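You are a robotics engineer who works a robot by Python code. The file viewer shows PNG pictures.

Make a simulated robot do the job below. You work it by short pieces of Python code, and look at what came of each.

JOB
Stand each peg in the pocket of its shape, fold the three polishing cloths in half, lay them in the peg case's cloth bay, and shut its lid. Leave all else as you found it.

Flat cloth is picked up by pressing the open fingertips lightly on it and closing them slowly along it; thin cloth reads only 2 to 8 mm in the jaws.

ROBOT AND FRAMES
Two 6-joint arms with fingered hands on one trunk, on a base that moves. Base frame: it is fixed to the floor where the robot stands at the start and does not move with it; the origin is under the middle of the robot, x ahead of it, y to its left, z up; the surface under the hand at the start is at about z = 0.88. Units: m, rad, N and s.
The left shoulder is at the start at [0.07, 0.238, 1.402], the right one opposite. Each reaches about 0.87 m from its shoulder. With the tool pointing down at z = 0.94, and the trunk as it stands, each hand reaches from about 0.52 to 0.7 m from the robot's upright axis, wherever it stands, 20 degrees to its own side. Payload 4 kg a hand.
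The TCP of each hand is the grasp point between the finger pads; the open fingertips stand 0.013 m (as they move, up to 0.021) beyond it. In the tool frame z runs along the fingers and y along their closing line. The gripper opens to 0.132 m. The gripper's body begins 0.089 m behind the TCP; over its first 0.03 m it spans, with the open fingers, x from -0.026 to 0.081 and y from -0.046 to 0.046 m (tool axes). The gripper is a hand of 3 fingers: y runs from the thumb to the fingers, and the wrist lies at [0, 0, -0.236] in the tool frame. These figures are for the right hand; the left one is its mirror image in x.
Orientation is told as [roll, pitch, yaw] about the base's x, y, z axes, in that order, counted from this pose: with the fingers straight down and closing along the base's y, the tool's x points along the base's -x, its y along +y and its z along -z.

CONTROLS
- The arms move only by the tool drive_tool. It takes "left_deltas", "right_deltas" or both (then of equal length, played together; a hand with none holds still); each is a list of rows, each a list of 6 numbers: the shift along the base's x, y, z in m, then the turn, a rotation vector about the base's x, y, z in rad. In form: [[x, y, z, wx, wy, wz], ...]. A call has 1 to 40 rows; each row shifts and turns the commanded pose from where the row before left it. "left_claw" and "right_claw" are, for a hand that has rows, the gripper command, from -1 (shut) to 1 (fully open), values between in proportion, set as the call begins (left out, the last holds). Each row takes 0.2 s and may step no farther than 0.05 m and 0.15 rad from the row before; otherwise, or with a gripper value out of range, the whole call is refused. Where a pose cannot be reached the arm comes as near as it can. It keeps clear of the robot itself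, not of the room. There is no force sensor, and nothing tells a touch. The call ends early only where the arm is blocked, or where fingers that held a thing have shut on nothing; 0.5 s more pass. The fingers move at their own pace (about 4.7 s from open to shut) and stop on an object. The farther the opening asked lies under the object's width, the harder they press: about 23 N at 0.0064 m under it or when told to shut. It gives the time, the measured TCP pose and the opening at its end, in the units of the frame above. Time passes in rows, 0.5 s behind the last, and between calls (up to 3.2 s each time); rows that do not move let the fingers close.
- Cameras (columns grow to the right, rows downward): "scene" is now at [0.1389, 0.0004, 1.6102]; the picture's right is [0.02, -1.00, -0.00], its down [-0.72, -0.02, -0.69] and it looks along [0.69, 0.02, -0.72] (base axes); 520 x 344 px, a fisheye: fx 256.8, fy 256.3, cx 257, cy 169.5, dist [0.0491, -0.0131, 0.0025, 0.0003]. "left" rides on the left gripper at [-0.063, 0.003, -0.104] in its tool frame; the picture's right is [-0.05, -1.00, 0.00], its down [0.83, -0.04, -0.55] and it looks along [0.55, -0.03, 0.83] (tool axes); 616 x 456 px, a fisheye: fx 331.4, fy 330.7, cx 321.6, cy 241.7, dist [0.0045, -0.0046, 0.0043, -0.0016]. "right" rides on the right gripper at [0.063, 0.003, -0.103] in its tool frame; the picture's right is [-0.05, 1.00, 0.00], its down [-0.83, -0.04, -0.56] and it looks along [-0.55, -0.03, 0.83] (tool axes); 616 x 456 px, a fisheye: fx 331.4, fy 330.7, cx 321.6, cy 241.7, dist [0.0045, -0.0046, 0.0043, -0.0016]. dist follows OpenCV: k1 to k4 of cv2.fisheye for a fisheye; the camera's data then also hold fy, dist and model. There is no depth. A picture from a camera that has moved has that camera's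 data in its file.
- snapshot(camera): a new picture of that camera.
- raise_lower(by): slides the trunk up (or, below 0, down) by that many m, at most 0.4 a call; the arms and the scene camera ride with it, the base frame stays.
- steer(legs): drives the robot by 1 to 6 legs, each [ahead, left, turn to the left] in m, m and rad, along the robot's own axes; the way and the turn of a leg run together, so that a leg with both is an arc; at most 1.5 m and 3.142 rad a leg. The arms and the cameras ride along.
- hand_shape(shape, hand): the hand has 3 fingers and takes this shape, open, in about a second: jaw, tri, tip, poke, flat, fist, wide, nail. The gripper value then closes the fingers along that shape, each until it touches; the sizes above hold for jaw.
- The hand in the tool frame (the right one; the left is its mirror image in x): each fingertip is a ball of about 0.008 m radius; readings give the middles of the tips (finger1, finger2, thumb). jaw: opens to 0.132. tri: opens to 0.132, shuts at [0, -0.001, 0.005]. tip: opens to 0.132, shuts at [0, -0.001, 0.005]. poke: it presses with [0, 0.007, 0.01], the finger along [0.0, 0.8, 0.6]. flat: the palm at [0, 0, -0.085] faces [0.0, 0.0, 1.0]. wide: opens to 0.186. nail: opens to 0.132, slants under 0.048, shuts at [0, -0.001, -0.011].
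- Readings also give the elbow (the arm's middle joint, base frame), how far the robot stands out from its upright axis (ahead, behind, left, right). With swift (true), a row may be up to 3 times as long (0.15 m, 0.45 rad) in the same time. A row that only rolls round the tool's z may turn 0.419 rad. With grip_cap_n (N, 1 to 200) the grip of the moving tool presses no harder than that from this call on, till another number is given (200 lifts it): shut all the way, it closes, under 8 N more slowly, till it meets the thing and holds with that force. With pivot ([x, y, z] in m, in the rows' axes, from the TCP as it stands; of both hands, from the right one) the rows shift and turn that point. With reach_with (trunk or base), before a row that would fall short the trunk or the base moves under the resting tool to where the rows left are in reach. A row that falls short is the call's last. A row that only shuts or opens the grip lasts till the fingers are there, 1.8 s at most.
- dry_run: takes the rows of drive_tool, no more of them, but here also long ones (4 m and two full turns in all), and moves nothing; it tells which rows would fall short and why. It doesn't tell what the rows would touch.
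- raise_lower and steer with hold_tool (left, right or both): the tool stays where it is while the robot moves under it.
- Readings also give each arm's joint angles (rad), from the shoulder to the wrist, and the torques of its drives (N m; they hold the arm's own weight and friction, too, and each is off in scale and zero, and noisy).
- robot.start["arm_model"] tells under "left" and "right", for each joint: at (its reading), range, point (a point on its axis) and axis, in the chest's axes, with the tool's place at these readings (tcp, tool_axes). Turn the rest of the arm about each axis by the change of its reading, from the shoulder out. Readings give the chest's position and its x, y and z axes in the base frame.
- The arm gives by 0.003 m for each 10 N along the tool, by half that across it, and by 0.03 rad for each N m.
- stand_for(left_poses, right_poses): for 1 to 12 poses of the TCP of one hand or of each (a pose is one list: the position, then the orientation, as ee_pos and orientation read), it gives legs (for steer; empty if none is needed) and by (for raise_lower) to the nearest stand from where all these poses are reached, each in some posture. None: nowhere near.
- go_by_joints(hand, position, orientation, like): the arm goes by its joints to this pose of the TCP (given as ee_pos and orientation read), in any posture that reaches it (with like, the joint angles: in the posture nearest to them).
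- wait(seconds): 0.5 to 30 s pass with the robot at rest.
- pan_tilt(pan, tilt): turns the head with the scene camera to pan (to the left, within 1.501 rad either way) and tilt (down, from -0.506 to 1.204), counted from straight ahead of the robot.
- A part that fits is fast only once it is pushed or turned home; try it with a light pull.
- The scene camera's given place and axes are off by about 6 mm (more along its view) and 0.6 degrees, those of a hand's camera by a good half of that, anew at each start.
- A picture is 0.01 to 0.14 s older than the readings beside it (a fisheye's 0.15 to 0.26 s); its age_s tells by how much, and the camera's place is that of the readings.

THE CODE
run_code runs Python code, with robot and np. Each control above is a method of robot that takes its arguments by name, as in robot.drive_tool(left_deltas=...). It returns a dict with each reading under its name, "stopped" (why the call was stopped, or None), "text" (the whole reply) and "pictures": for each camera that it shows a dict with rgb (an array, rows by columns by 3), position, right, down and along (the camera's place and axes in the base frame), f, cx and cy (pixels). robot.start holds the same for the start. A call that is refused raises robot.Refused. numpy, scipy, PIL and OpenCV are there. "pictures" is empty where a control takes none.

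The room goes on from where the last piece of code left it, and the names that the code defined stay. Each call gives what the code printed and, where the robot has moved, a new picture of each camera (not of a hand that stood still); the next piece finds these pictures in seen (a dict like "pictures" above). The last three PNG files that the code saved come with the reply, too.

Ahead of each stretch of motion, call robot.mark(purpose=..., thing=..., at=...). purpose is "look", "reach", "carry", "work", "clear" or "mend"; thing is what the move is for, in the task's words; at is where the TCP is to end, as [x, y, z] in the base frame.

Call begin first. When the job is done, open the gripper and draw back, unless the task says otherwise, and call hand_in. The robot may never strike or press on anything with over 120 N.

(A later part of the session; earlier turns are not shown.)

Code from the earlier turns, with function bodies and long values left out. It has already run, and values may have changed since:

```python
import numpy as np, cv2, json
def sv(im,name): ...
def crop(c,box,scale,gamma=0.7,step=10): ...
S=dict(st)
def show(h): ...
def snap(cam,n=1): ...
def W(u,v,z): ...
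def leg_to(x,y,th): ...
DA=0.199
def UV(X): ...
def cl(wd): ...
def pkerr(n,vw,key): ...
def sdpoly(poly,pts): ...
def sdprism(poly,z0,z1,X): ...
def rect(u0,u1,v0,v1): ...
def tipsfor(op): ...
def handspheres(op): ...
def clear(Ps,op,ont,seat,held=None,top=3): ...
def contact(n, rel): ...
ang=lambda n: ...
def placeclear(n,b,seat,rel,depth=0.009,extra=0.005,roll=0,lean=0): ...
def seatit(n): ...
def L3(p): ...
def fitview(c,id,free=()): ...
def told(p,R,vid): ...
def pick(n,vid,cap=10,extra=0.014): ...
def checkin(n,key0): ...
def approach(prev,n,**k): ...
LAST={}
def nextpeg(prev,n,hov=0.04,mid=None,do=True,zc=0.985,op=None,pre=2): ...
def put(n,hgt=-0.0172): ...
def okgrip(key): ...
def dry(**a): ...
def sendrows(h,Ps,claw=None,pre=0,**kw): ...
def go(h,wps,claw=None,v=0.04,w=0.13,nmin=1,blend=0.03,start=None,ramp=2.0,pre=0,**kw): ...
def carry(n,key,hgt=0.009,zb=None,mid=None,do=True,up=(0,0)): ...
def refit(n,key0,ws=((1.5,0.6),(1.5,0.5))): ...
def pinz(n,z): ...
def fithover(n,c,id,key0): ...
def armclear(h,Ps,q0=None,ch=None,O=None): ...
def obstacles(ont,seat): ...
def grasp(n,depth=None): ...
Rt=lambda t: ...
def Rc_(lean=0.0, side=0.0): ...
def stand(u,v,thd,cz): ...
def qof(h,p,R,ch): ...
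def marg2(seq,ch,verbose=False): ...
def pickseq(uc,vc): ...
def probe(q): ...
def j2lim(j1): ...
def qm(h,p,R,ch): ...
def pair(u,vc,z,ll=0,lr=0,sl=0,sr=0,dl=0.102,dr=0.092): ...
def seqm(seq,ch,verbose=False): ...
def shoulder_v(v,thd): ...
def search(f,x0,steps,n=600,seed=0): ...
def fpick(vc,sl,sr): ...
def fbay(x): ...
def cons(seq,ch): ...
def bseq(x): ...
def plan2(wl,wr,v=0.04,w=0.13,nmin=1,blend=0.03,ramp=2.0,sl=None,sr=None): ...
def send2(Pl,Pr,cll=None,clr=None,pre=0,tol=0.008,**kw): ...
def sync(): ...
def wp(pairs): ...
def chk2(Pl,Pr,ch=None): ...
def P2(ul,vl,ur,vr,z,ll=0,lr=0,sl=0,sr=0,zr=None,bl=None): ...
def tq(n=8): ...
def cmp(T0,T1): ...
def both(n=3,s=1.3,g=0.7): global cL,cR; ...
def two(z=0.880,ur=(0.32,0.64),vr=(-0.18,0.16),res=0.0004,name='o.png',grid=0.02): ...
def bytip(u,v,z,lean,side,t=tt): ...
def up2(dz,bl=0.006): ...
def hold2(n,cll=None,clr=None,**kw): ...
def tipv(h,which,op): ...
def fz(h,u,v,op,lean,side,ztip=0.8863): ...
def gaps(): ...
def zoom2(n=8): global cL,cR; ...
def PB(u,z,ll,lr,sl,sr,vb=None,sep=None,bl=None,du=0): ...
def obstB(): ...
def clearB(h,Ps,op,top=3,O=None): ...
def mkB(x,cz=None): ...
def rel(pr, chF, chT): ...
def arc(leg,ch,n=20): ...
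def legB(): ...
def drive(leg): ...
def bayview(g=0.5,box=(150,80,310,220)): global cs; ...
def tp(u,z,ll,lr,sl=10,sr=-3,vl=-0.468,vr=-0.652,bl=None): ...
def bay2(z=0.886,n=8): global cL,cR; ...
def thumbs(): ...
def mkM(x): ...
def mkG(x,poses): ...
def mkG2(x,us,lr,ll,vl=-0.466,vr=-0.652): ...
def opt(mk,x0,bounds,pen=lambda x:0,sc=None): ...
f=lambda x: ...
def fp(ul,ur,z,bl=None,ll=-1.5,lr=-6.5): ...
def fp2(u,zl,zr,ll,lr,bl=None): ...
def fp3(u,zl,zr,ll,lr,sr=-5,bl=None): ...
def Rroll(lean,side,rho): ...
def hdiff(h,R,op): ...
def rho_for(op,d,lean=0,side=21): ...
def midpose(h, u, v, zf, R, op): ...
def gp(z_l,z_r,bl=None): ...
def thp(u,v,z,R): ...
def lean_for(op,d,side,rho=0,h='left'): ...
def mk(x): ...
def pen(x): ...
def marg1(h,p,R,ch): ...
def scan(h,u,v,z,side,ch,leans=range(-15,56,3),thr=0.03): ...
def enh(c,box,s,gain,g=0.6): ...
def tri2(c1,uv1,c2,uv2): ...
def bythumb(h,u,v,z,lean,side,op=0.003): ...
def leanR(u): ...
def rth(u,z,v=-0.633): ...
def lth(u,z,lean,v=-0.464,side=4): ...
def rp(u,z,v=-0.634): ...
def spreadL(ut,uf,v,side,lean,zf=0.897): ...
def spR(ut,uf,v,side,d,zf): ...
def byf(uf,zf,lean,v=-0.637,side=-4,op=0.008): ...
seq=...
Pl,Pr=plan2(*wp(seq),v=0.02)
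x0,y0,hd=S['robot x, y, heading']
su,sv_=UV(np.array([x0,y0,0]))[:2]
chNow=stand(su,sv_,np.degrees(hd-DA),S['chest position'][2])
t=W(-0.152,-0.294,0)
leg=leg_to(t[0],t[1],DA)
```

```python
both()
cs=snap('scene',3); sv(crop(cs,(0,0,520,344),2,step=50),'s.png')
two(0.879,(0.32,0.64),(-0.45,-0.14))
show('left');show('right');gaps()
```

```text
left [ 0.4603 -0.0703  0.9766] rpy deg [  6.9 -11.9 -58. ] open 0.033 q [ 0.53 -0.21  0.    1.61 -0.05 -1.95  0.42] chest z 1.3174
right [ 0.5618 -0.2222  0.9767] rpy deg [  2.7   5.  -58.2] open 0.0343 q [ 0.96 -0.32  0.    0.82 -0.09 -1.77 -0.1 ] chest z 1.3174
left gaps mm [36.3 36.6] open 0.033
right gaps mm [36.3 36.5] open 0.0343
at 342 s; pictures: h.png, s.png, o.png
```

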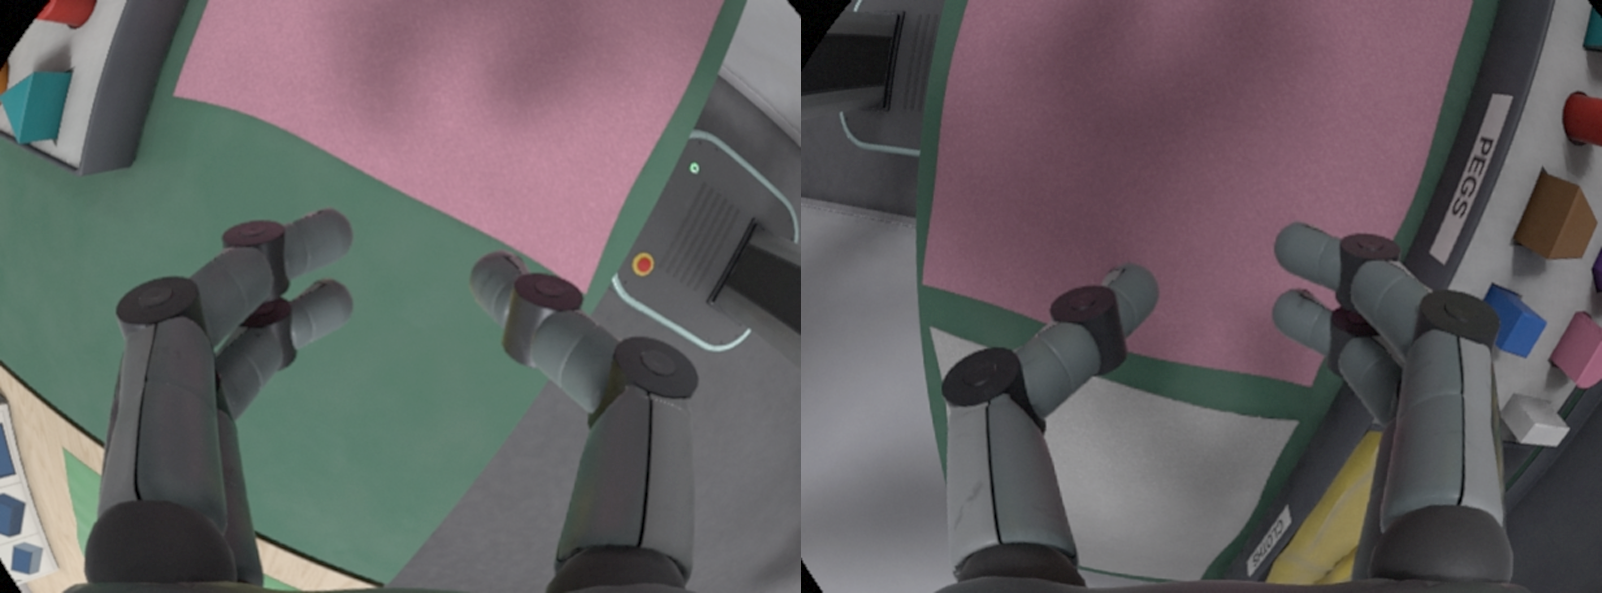

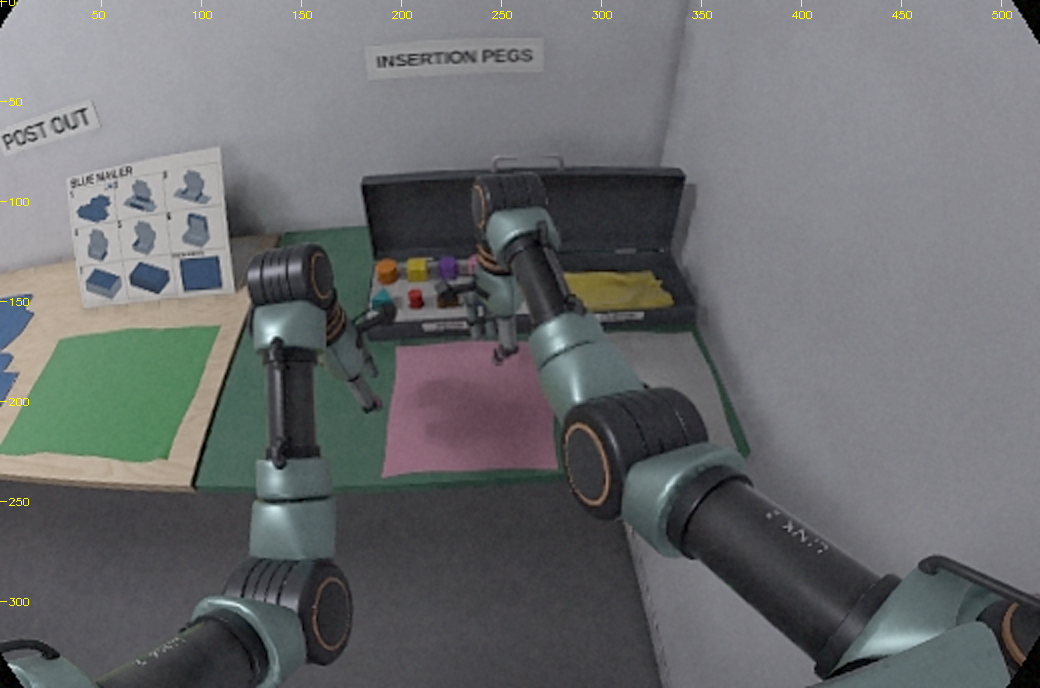

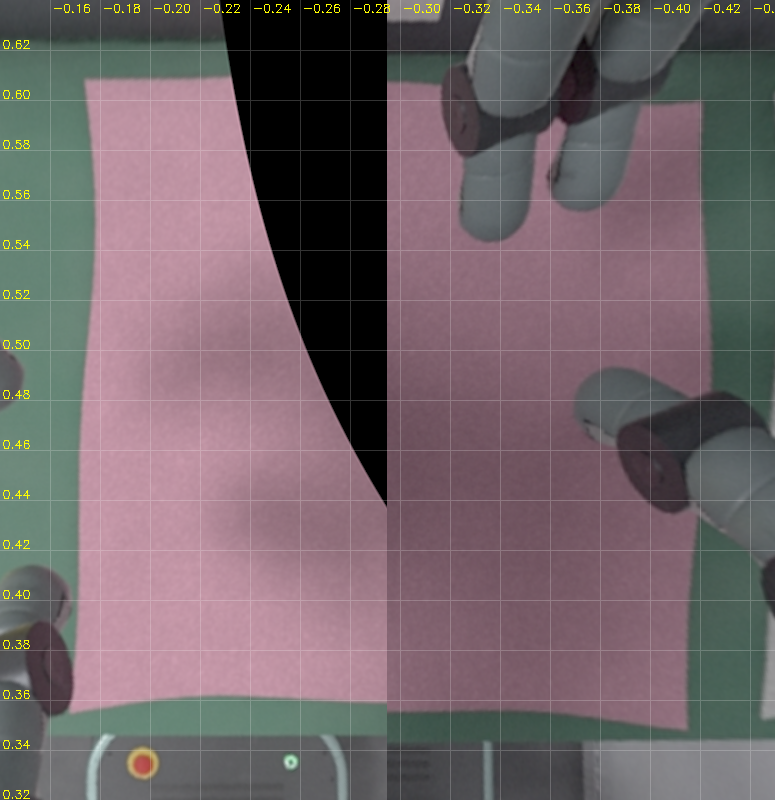

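```python
PK=dict(ul=0.490,vl=-0.202,ur=0.485,vr=-0.396)
seq=[P2(PK['ul'],PK['vl'],PK['ur'],PK['vr'],0.925,0.4,0.4,1.2,-0.7),
     P2(PK['ul'],PK['vl'],PK['ur'],PK['vr'],0.900,0.4,0.4,1.2,-0.7)]
Pl,Pr=plan2(*wp(seq),v=0.03)
print(len(Pl)); chk2(Pl,Pr)
for a,b in zip(Pl,Pr): print(np.round(UV(a[0]),3),np.round(UV(b[0]),3))
for h,P in (('left',Pl[-1]),('right',Pr[-1])):
    print(h,[np.round(UV(P[0]+P[1]@tipv(h,w,0.034)),4) for w in ('finger1','finger2','thumb')] if False else '')
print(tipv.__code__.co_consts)
```

```text
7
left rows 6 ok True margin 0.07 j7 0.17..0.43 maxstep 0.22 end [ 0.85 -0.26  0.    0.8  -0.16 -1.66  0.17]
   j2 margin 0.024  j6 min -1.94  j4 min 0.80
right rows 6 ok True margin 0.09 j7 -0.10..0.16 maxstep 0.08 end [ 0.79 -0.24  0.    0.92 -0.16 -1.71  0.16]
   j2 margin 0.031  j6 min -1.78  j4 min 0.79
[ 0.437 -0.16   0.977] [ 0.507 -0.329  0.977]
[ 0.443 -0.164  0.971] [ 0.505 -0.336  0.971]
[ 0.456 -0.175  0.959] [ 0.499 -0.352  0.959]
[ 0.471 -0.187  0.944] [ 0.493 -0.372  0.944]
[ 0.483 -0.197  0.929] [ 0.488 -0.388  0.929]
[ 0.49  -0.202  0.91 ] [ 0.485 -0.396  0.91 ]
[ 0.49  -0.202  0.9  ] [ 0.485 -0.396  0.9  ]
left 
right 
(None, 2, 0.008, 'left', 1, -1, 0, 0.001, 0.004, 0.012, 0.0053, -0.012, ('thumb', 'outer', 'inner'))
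at 342 s; pictures: none, as the robot has not moved
```

```python
robot.mark(purpose='reach',thing='pink polishing cloth',at=[float(x) for x in W(PK['ur'],PK['vr'],0.8908)])
seq=[P2(PK['ul'],PK['vl'],PK['ur'],PK['vr'],0.922,0.4,0.4,1.2,-0.7),
     P2(PK['ul'],PK['vl'],PK['ur'],PK['vr'],0.8914,0.4,0.4,1.2,-0.7,zr=0.8908)]
Pl,Pr=plan2(*wp(seq),v=0.025,ramp=3.0)
for a,b in zip(Pl,Pr): print(np.round(UV(a[0]),3),np.round(UV(b[0]),3))
send2(Pl,Pr)
thumbs(); gaps()
both()
two(0.879,(0.32,0.64),(-0.45,-0.14))
```

```text
[ 0.437 -0.16   0.977] [ 0.507 -0.329  0.977]
[ 0.441 -0.163  0.973] [ 0.505 -0.333  0.973]
[ 0.448 -0.169  0.965] [ 0.502 -0.343  0.965]
[ 0.46  -0.178  0.953] [ 0.497 -0.358  0.953]
[ 0.473 -0.188  0.94 ] [ 0.492 -0.374  0.94 ]
[ 0.484 -0.197  0.926] [ 0.488 -0.388  0.926]
[ 0.49  -0.202  0.91 ] [ 0.485 -0.396  0.909]
[ 0.49  -0.202  0.897] [ 0.485 -0.396  0.897]
[ 0.49  -0.202  0.891] [ 0.485 -0.396  0.891]
rows 8 stopped None t 344.4
  left uvz [ 0.4904 -0.2026  0.8949] err mm [ 0.4 -0.6  3.5] rot [ 0.03 -0.17  0.11] open 0.0337 q [ 0.84 -0.26  0.    0.81 -0.16 -1.65  0.17]
  right uvz [ 0.4845 -0.3965  0.8938] err mm [-0.5 -0.5  3. ] rot [-0.02 -0.53  0.1 ] open 0.035 q [ 0.77 -0.24  0.    0.93 -0.17 -1.7   0.16]
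left tips uvz [[0.5153, -0.215, 0.89], [0.5156, -0.1913, 0.8902], [0.4644, -0.2032, 0.8908]]
right tips uvz [[0.5093, -0.3842, 0.8891], [0.5097, -0.4084, 0.8884], [0.4586, -0.3967, 0.8887]]
left gaps mm [36.3 36.6] open 0.0337
right gaps mm [36.3 36.5] open 0.035
at 344 s; pictures: scene, right, left, h.png, o.png
```

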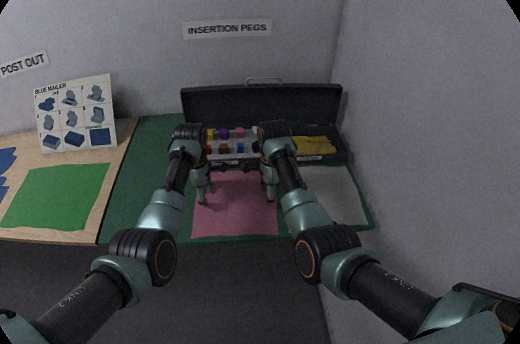

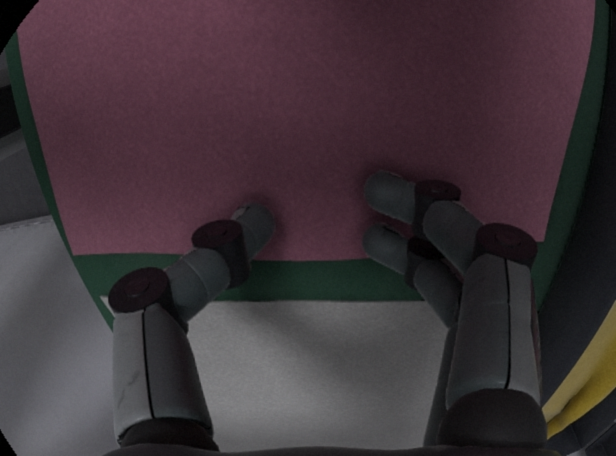

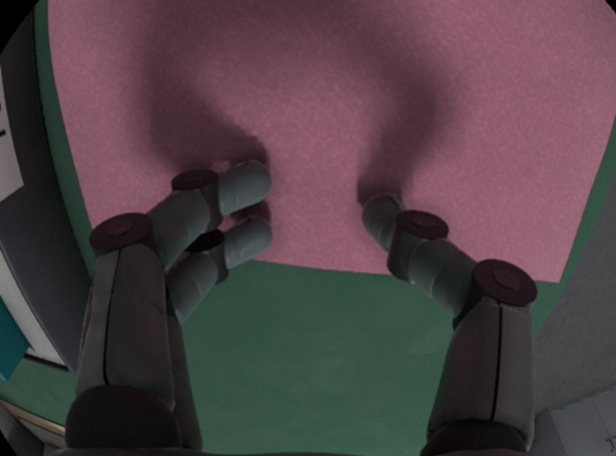

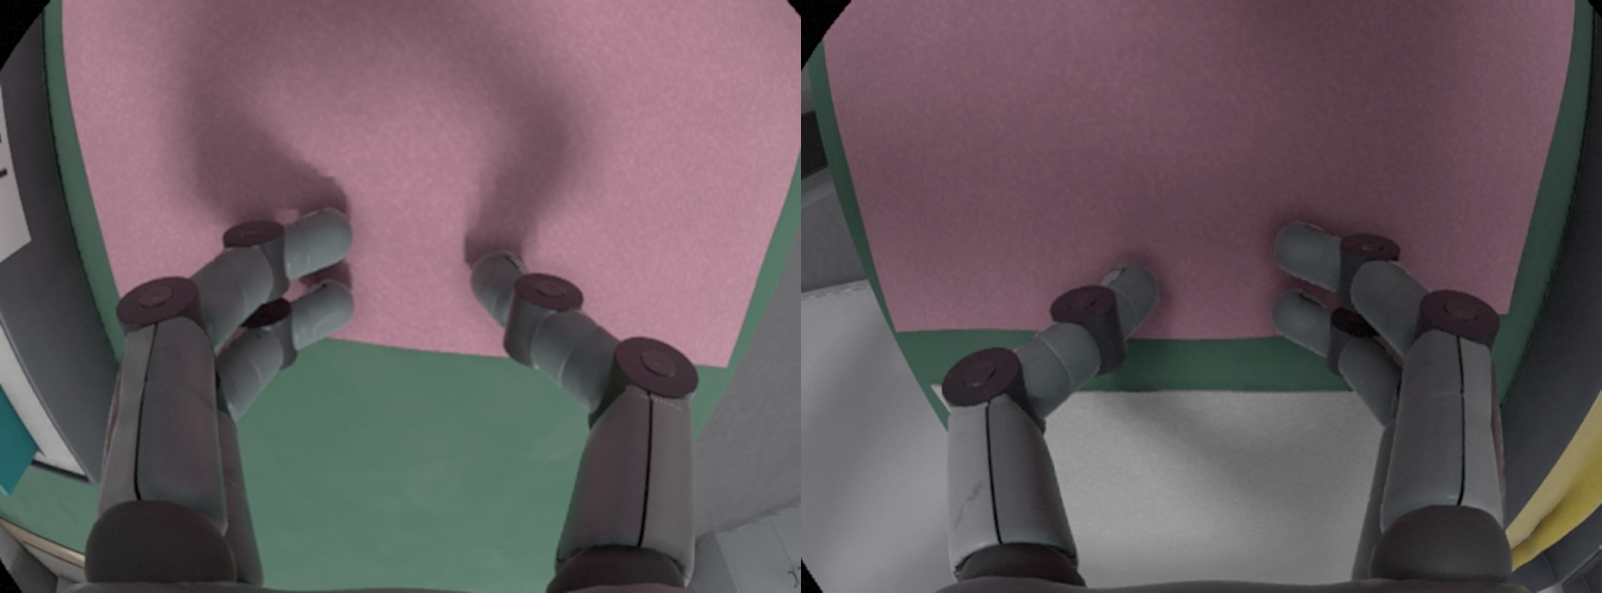

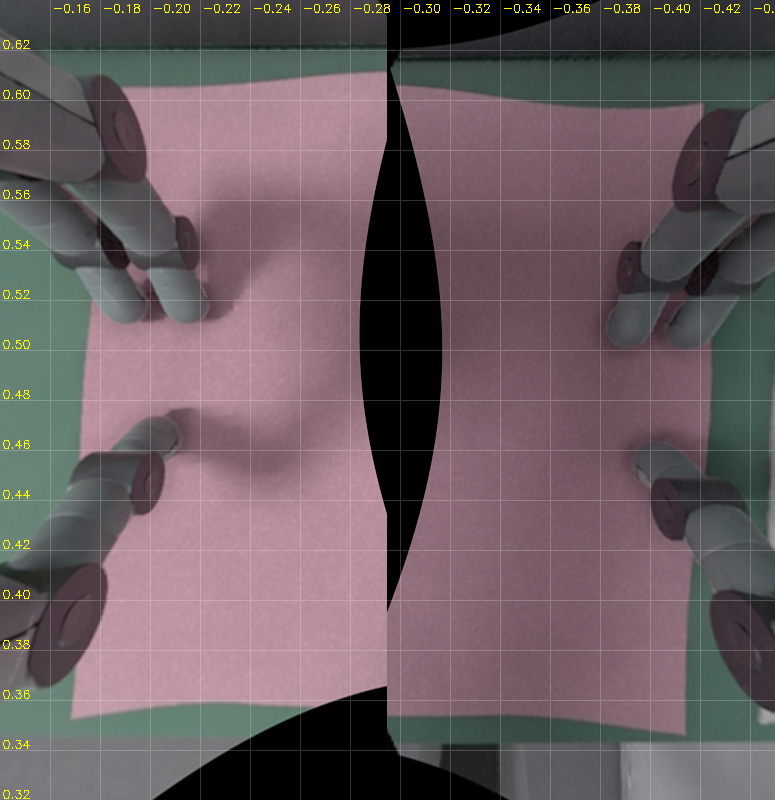

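```python
robot.mark(purpose='work',thing='pink polishing cloth (pinch its midline)',at=[float(x) for x in LAST['right'][0]])
hold2(4,cl(0.022),cl(0.022),grip_cap_n=7)
thumbs(); gaps()
both()
two(0.879,(0.32,0.64),(-0.45,-0.14))
```

```text
rows 4 stopped None t 346.3
  left uvz [ 0.4915 -0.2031  0.8944] err mm [ 1.5 -1.1  3. ] rot [-0.06 -0.31 -0.01] open 0.0188 q [ 0.83 -0.26  0.    0.82 -0.16 -1.65  0.17]
  right uvz [ 0.4859 -0.3962  0.8935] err mm [ 0.9 -0.2  2.7] rot [-0.02 -0.53  0.21] open 0.0188 q [ 0.77 -0.24  0.    0.93 -0.17 -1.7   0.16]
left tips uvz [[0.5076, -0.2148, 0.8901], [0.5083, -0.1912, 0.8903], [0.4748, -0.2032, 0.8912]]
right tips uvz [[0.5016, -0.3835, 0.888], [0.5049, -0.4084, 0.8893], [0.4704, -0.3962, 0.8904]]
left gaps mm [18.8 19.6] open 0.0188
right gaps mm [17.8 20.6] open 0.0188
at 346 s; pictures: scene, right, left, h.png, o.png
```

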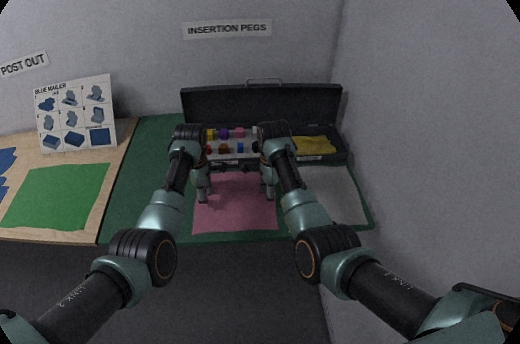

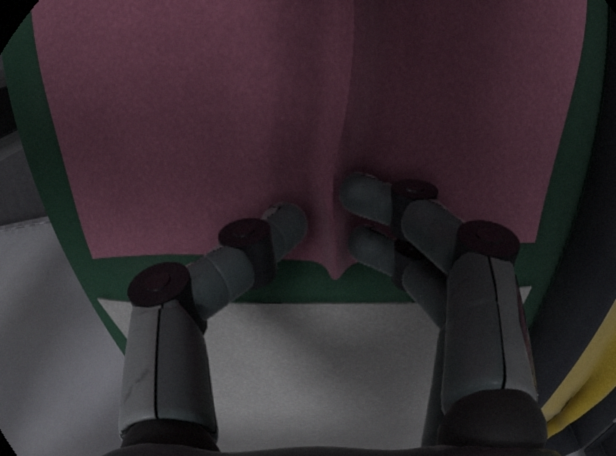

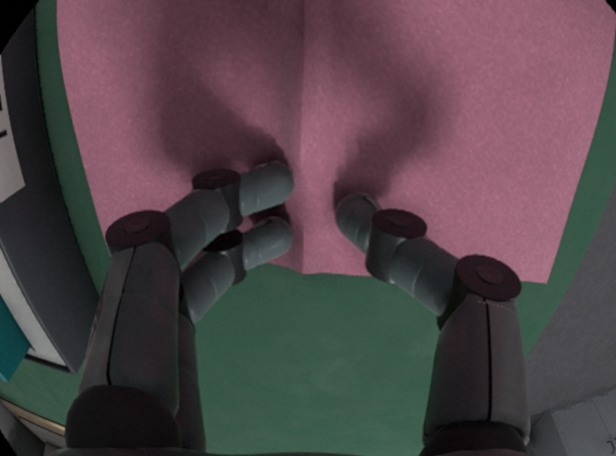

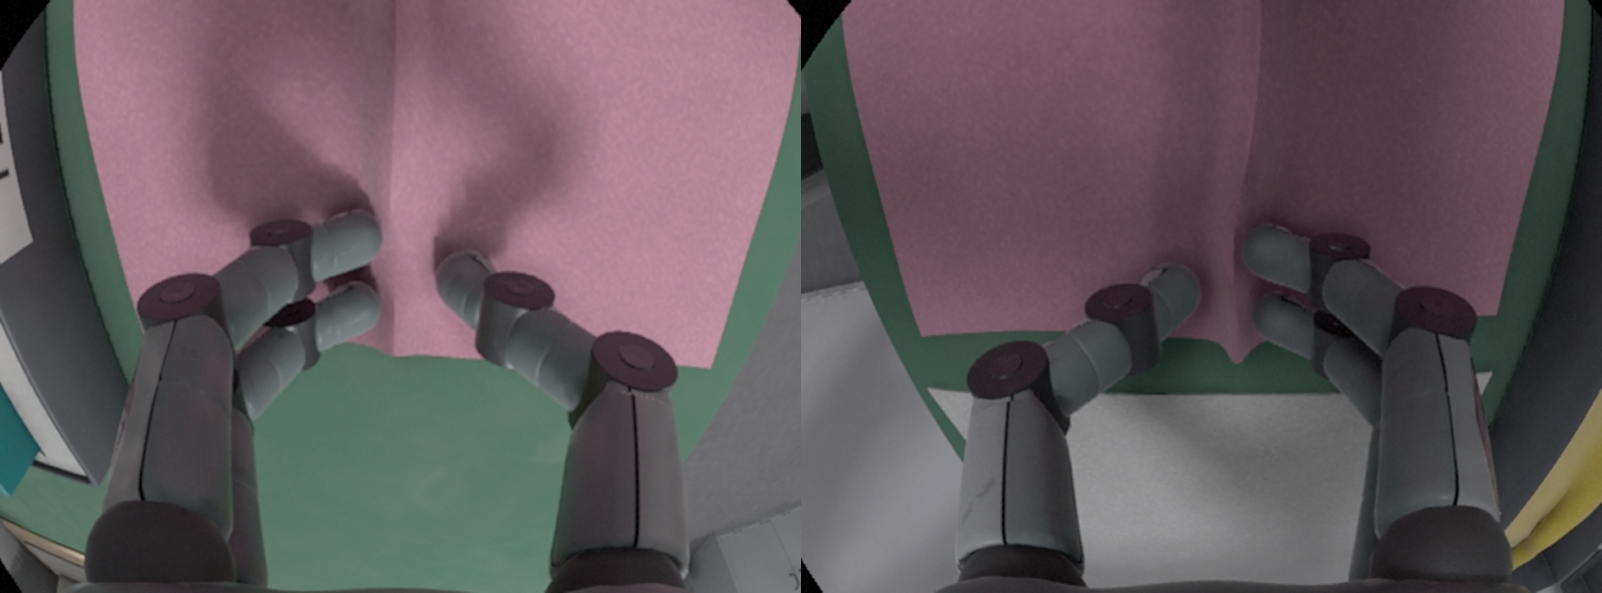

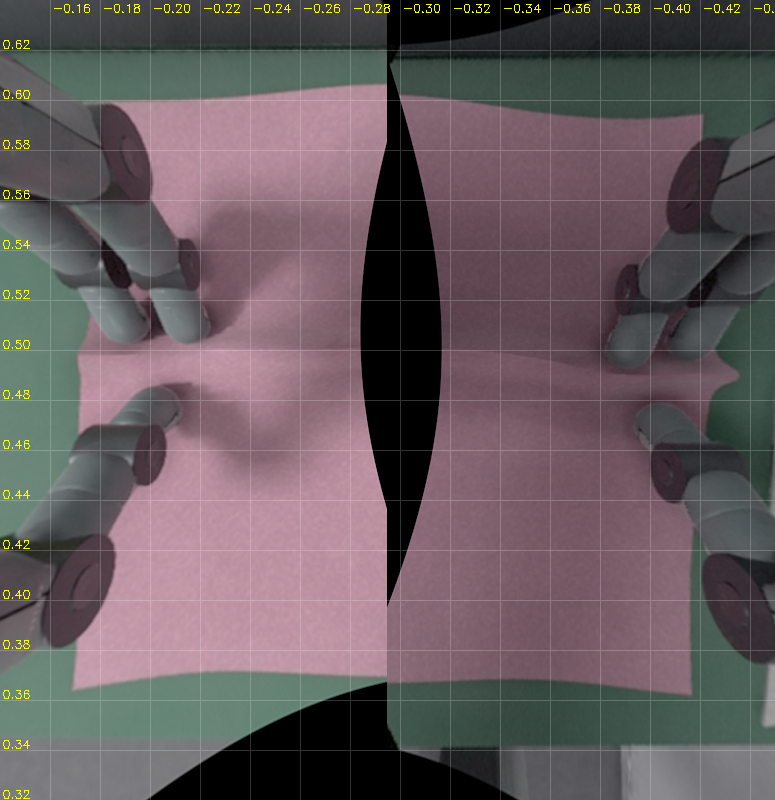

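```python
def ease(n,dz,cll,clr,**kw):
    Pl=[(LAST['left'][0]+np.array([0,0,dz*i/n]),LAST['left'][1]) for i in range(n+1)]
    Pr=[(LAST['right'][0]+np.array([0,0,dz*i/n]),LAST['right'][1]) for i in range(n+1)]
    return send2(Pl,Pr,cll,clr,**kw)
ease(7,0.001,-1,-1,grip_cap_n=6)
thumbs(); gaps()
ease(3,0.0005,-1,-1,grip_cap_n=10)
thumbs(); gaps()
both()
two(0.879,(0.32,0.64),(-0.45,-0.14))
```

```text
rows 7 stopped None t 348.2
  left uvz [ 0.4914 -0.2032  0.8939] err mm [ 1.4 -1.2  1.5] rot [-0.08 -0.19 -0.01] open 0.0162 q [ 0.83 -0.26  0.    0.81 -0.16 -1.65  0.17]
  right uvz [ 0.4851 -0.3962  0.893 ] err mm [ 0.1 -0.2  1.2] rot [ 0.05 -0.28  0.21] open 0.0112 q [ 0.77 -0.24  0.    0.93 -0.17 -1.7   0.16]
left tips uvz [[0.504, -0.2151, 0.8901], [0.5068, -0.1909, 0.8894], [0.4785, -0.2033, 0.8913]]
right tips uvz [[0.4962, -0.3844, 0.8909], [0.4977, -0.4075, 0.8898], [0.4765, -0.3961, 0.8909]]
left gaps mm [12.1 15. ] open 0.0162
right gaps mm [7.  8.1] open 0.0112
rows 3 stopped None t 349.3
  left uvz [ 0.4901 -0.2031  0.8939] err mm [ 0.1 -1.1  1. ] rot [-0.12 -0.02 -0.01] open 0.0083 q [ 0.83 -0.26  0.    0.82 -0.16 -1.65  0.17]
  right uvz [ 0.4849 -0.396   0.8931] err mm [-0.1  0.   0.8] rot [ 0.02 -0.17  0.22] open 0.0083 q [ 0.77 -0.24  0.    0.93 -0.17 -1.7   0.16]
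left tips uvz [[0.4962, -0.215, 0.8918], [0.4997, -0.191, 0.889], [0.4822, -0.2034, 0.8914]]
right tips uvz [[0.4937, -0.3831, 0.8894], [0.496, -0.4086, 0.8893], [0.4769, -0.396, 0.8912]]
left gaps mm [2.2 5.5] open 0.0083
right gaps mm [5.2 6.9] open 0.0083
at 349 s; pictures: scene, right, left, h.png, o.png
```

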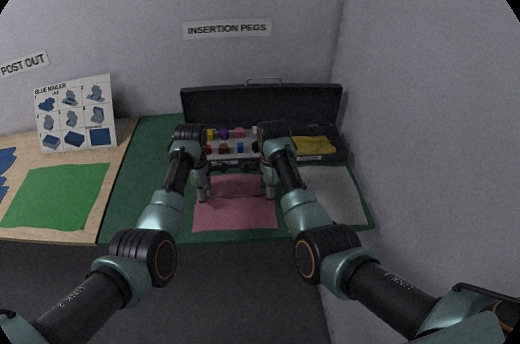

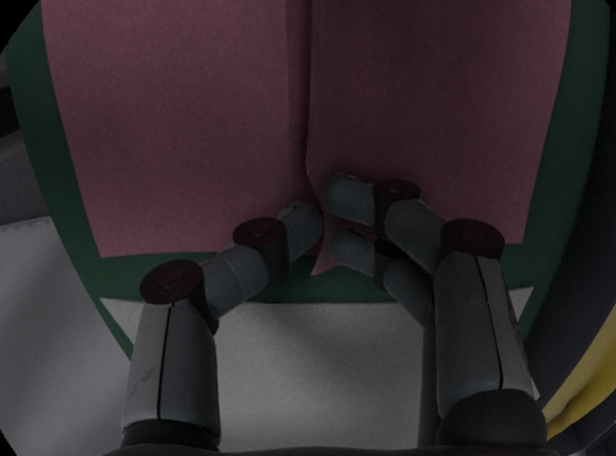

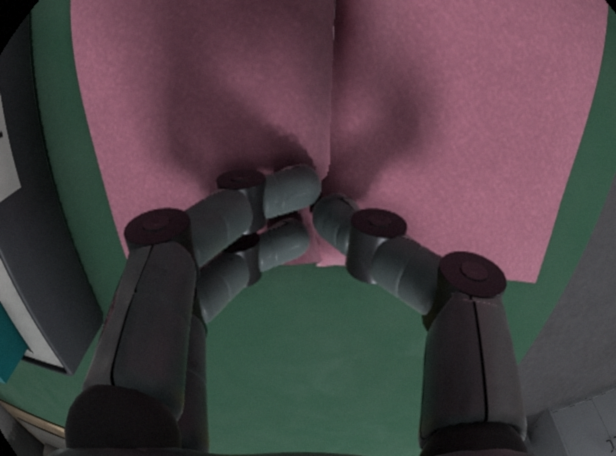

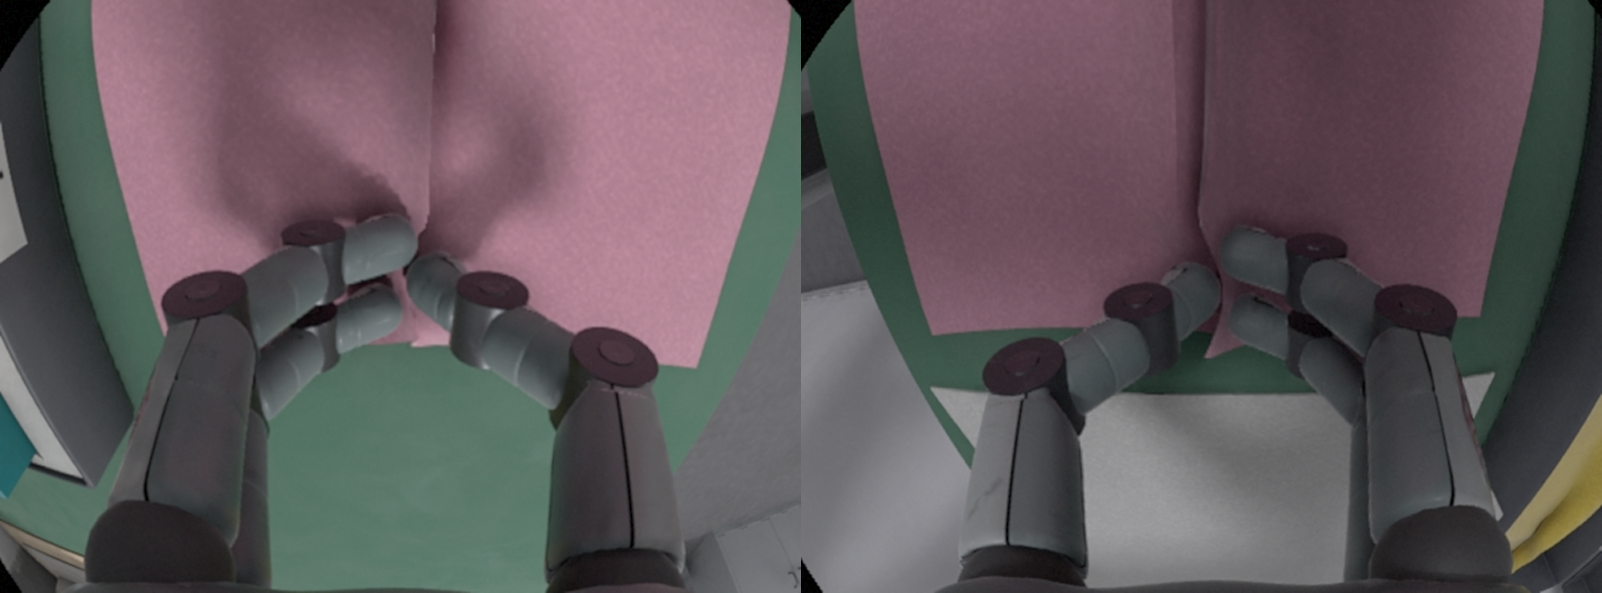

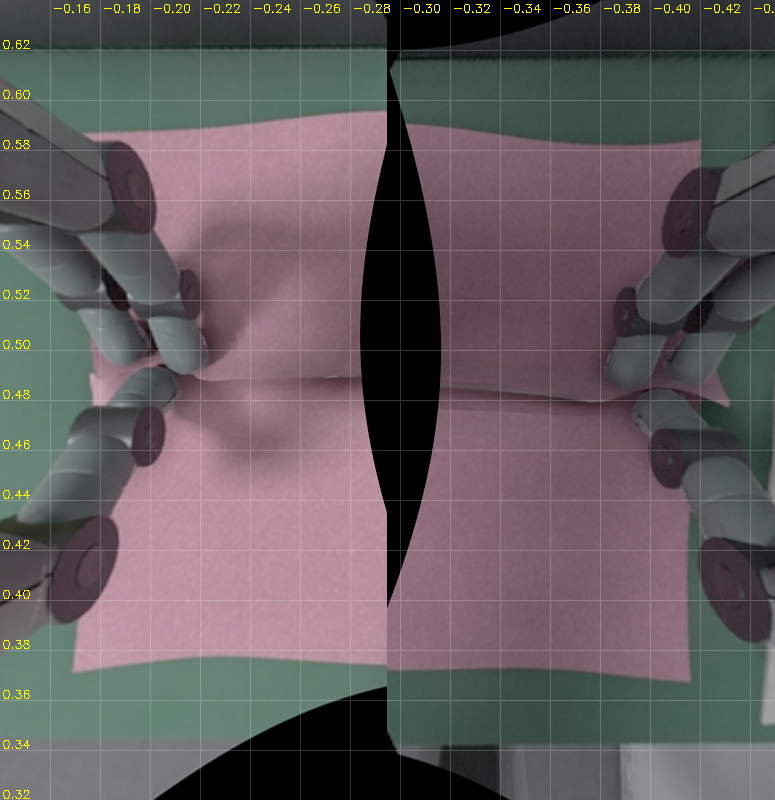

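```python
robot.mark(purpose='mend',thing='pink polishing cloth (pinch was 1 cm off its midline)',at=[float(x) for x in W(PK['ur']-0.008,PK['vr'],0.8908)])
ease(5,-0.001,cl(0.034),cl(0.034),grip_cap_n=8)
thumbs(); gaps()
both()
two(0.879,(0.32,0.64),(-0.45,-0.14))
```

```text
rows 5 stopped None t 351.5
  left uvz [ 0.492  -0.2018  0.8943] err mm [2.  0.2 2.4] rot [ 0.17 -0.26  0.11] open 0.0281 q [ 0.83 -0.26  0.    0.82 -0.16 -1.65  0.17]
  right uvz [ 0.4852 -0.3962  0.8932] err mm [ 0.2 -0.2  1.9] rot [-0.04 -0.42  0.21] open 0.0284 q [ 0.77 -0.24  0.    0.93 -0.17 -1.7   0.16]
left tips uvz [[0.5119, -0.2147, 0.8899], [0.5125, -0.1899, 0.89], [0.4713, -0.202, 0.8898]]
right tips uvz [[0.5058, -0.3844, 0.8896], [0.508, -0.4085, 0.8892], [0.465, -0.3961, 0.89]]
left gaps mm [26.6 27. ] open 0.0281
right gaps mm [26.4 28.8] open 0.0284
at 351 s; pictures: scene, right, left, h.png, o.png
```

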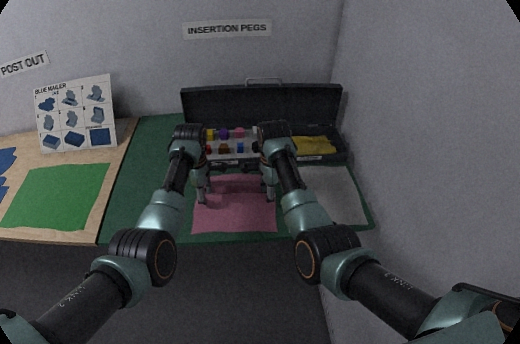

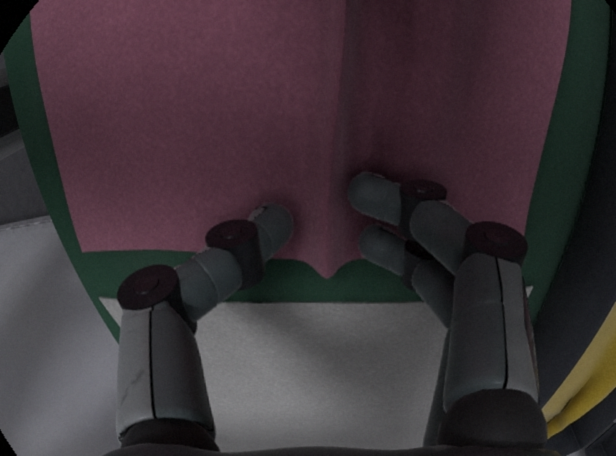

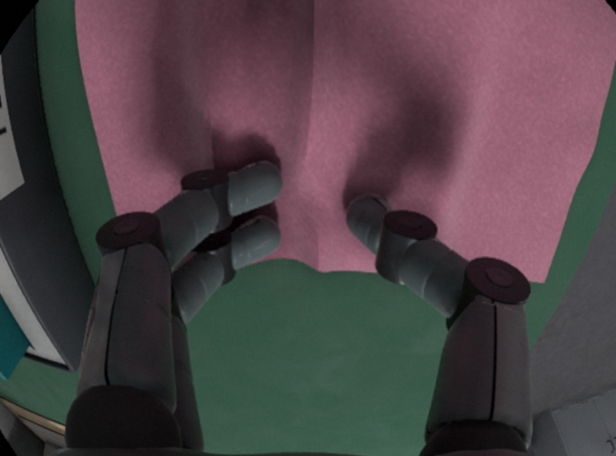

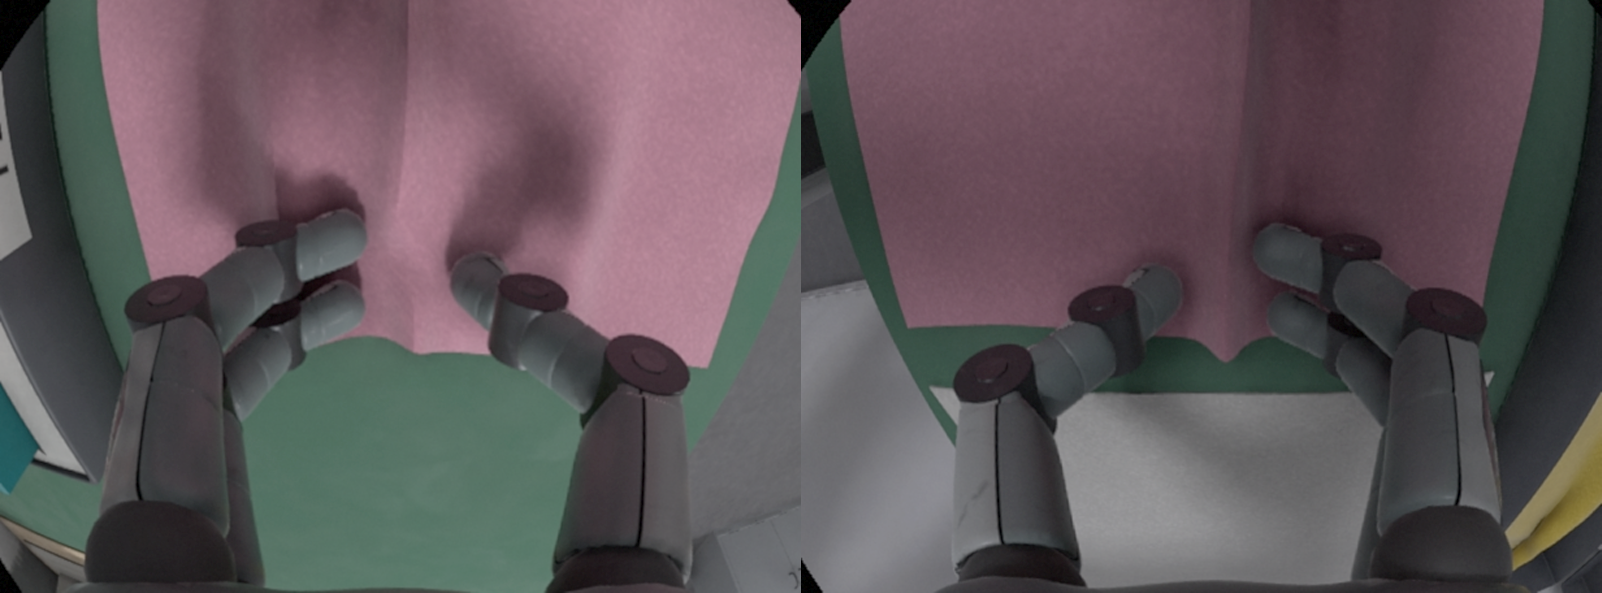

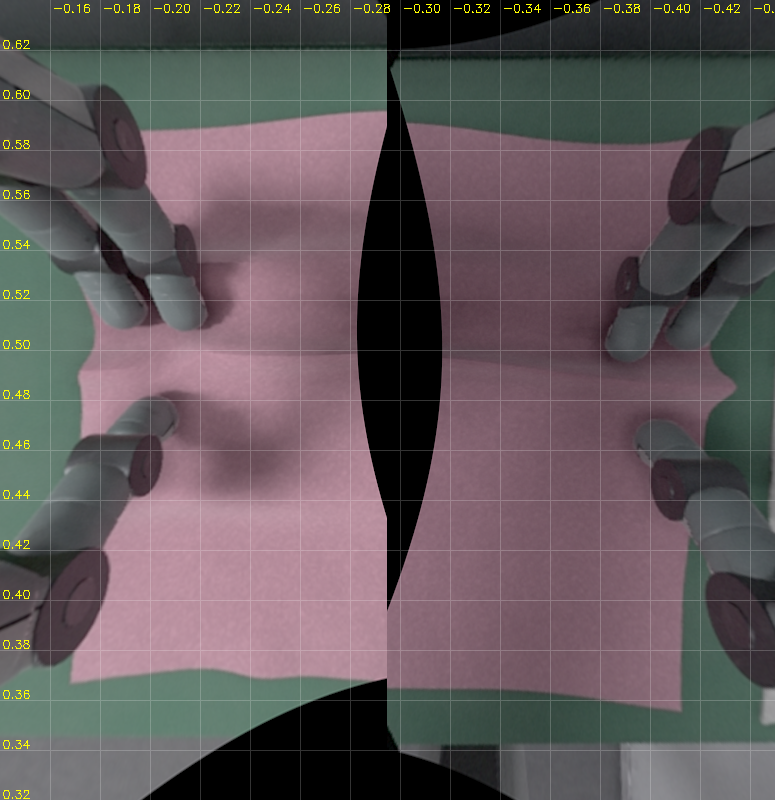

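```python
PK2=dict(ul=0.480,vl=-0.202,ur=0.477,vr=-0.396)
def PP(f,z,zr=None):
    return P2(PK['ul']+f*(PK2['ul']-PK['ul']),PK['vl'],PK['ur']+f*(PK2['ur']-PK['ur']),PK['vr'],z,0.4,0.4,1.2,-0.7,zr=zr)
seq=[PP(0,0.897),PP(0.25,0.902),PP(0.9,0.902),PP(1,0.897),PP(1,0.8914,0.8908)]
Pl=[LAST['left']]+[s[0][:2] for s in seq]; Pr=[LAST['right']]+[s[1][:2] for s in seq]
send2(Pl,Pr)
thumbs(); gaps()
both()
two(0.879,(0.32,0.64),(-0.45,-0.14))
```

```text
Traceback (most recent call last):
  File "code243", line 5, in <module>
    Pl=[LAST['left']]+[s[0][:2] for s in seq]; Pr=[LAST['right']]+[s[1][:2] for s in seq]
                       ~^^^
KeyError: 0
at 351 s; pictures: none, as the robot has not moved
```

```python
print(seq[0].keys())
Pl=[LAST['left']]+[tuple(s['left'][:2]) for s in seq]; Pr=[LAST['right']]+[tuple(s['right'][:2]) for s in seq]
for a,b in zip(Pl,Pr): print(np.round(UV(a[0]),4),np.round(UV(b[0]),4))
send2(Pl,Pr)
thumbs(); gaps()
both()
two(0.879,(0.32,0.64),(-0.45,-0.14))
```

```text
dict_keys(['left', 'right'])
[ 0.49   -0.202   0.8919] [ 0.485  -0.396   0.8913]
[ 0.49  -0.202  0.897] [ 0.485 -0.396  0.897]
[ 0.4875 -0.202   0.902 ] [ 0.483 -0.396  0.902]
[ 0.481 -0.202  0.902] [ 0.4778 -0.396   0.902 ]
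[ 0.48  -0.202  0.897] [ 0.477 -0.396  0.897]
[ 0.48   -0.202   0.8914] [ 0.477  -0.396   0.8908]
rows 5 stopped None t 352.9
  left uvz [ 0.4802 -0.202   0.8947] err mm [ 0.2 -0.   3.3] rot [ 0.03 -0.17  0.11] open 0.0347 q [ 0.78 -0.27  0.    0.91 -0.18 -1.69  0.16]
  right uvz [ 0.4766 -0.3963  0.8939] err mm [-0.4 -0.3  3.1] rot [-0.04 -0.42  0.21] open 0.0353 q [ 0.74 -0.25  0.    0.99 -0.18 -1.72  0.15]
left tips uvz [[0.505, -0.2142, 0.8894], [0.5045, -0.1903, 0.8893], [0.4541, -0.2022, 0.8902]]
right tips uvz [[0.5015, -0.3839, 0.8891], [0.5021, -0.4088, 0.8895], [0.4506, -0.396, 0.8893]]
left gaps mm [36.3 35.8] open 0.0347
right gaps mm [36.3 37. ] open 0.0353
at 353 s; pictures: scene, right, left, h.png, o.png
```

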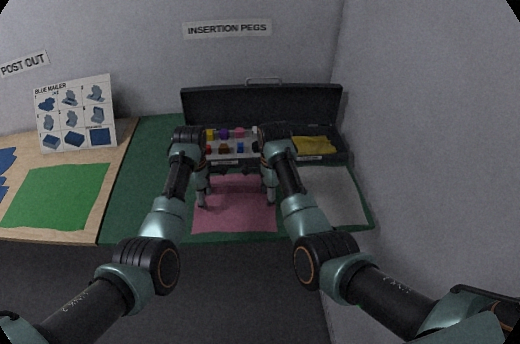

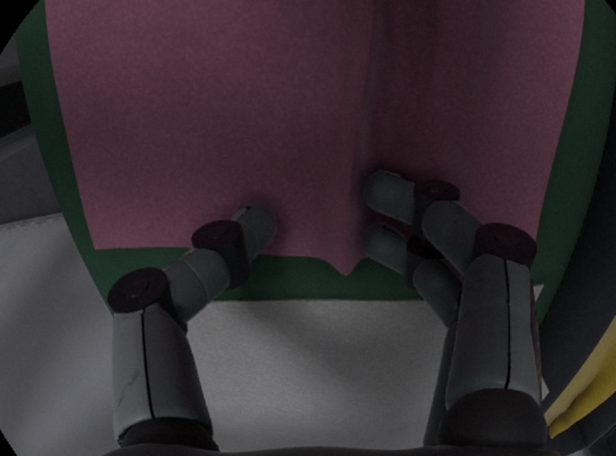

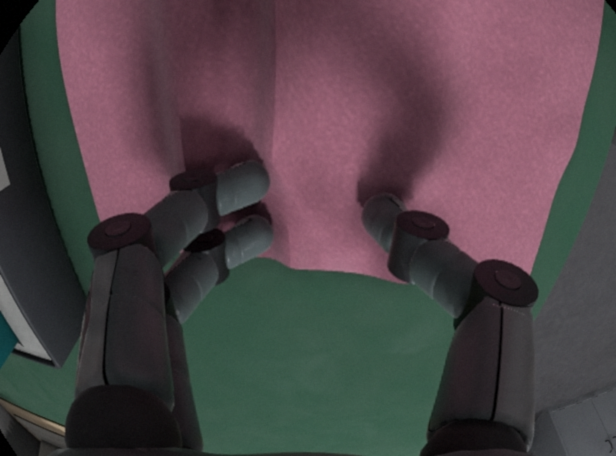

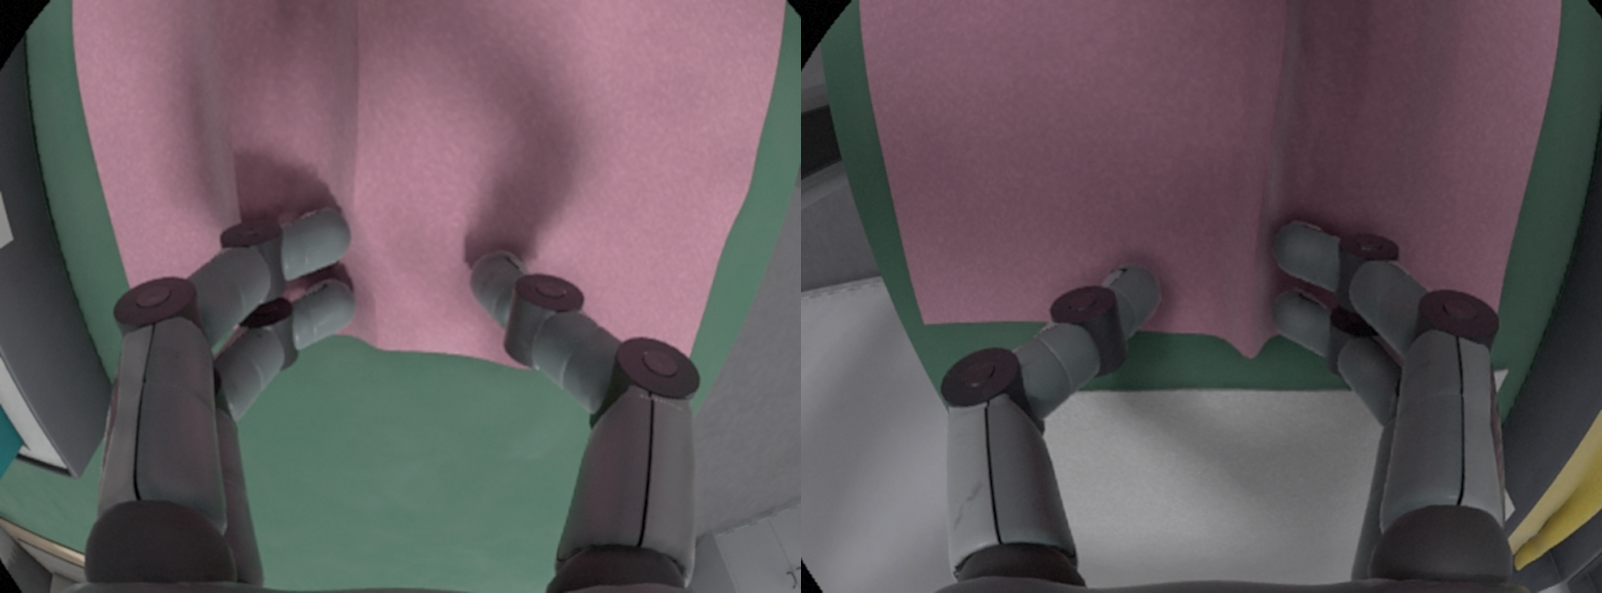

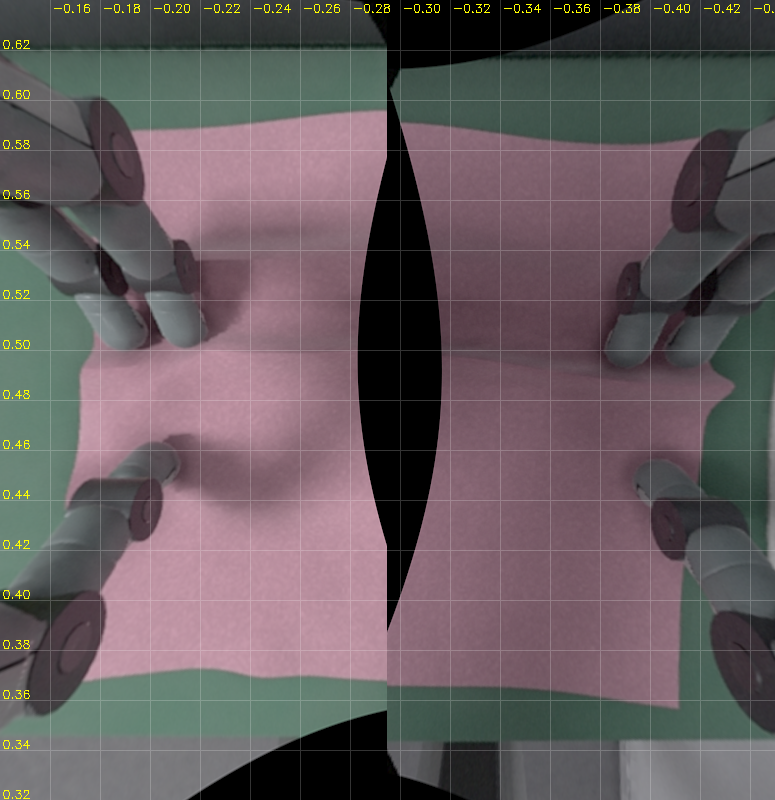

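```python
robot.mark(purpose='work',thing='pink polishing cloth (pinch its midline)',at=[float(x) for x in LAST['right'][0]])
hold2(3,cl(0.022),cl(0.022),grip_cap_n=7)
ease(6,0.001,-1,-1,grip_cap_n=7)
thumbs(); gaps()
ease(3,0.0005,-1,-1,grip_cap_n=10)
thumbs(); gaps()
both()
two(0.879,(0.32,0.64),(-0.45,-0.14))
```

```text
rows 3 stopped None t 354.6
  left uvz [ 0.4819 -0.2019  0.8945] err mm [1.9 0.1 3.1] rot [ 0.08 -0.39 -0.  ] open 0.0205 q [ 0.78 -0.27  0.    0.91 -0.18 -1.68  0.16]
  right uvz [ 0.4776 -0.3963  0.8933] err mm [ 0.6 -0.3  2.5] rot [-0.04 -0.42  0.21] open 0.0188 q [ 0.74 -0.25  0.    0.99 -0.18 -1.72  0.15]
rows 6 stopped None t 356.3
  left uvz [ 0.4811 -0.203   0.8937] err mm [ 1.1 -1.   1.3] rot [-0.09 -0.14  0.11] open 0.0109 q [ 0.78 -0.27  0.    0.9  -0.18 -1.69  0.16]
  right uvz [ 0.4768 -0.3962  0.893 ] err mm [-0.2 -0.2  1.2] rot [-0.09 -0.19  0.22] open 0.0125 q [ 0.74 -0.25  0.    0.99 -0.18 -1.72  0.15]
left tips uvz [[0.4902, -0.2142, 0.8916], [0.4923, -0.1917, 0.8897], [0.4728, -0.2036, 0.8915]]
right tips uvz [[0.4849, -0.3848, 0.89], [0.4889, -0.4081, 0.8895], [0.4668, -0.3963, 0.8903]]
left gaps mm [4.4 6.9] open 0.0109
right gaps mm [5.4 9. ] open 0.0125
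rows 3 stopped None t 357.3
  left uvz [ 0.4807 -0.2029  0.8943] err mm [ 0.7 -0.9  1.4] rot [-0.12 -0.02  0.1 ] open 0.0059 q [ 0.78 -0.27  0.    0.9  -0.17 -1.69  0.16]
  right uvz [ 0.4769 -0.396   0.8934] err mm [-0.1  0.   1.1] rot [-0.09 -0.19  0.22] open 0.0102 q [ 0.74 -0.25  0.    0.99 -0.18 -1.72  0.15]
left tips uvz [[0.4877, -0.2158, 0.8908], [0.4887, -0.1909, 0.8899], [0.4749, -0.2034, 0.8939]]
right tips uvz [[0.4859, -0.3834, 0.8892], [0.4875, -0.4077, 0.8892], [0.4674, -0.3957, 0.8906]]
left gaps mm [2.1 3.1] open 0.0059
right gaps mm [6.3 7.5] open 0.0102
at 357 s; pictures: scene, right, left, h.png, o.png
```

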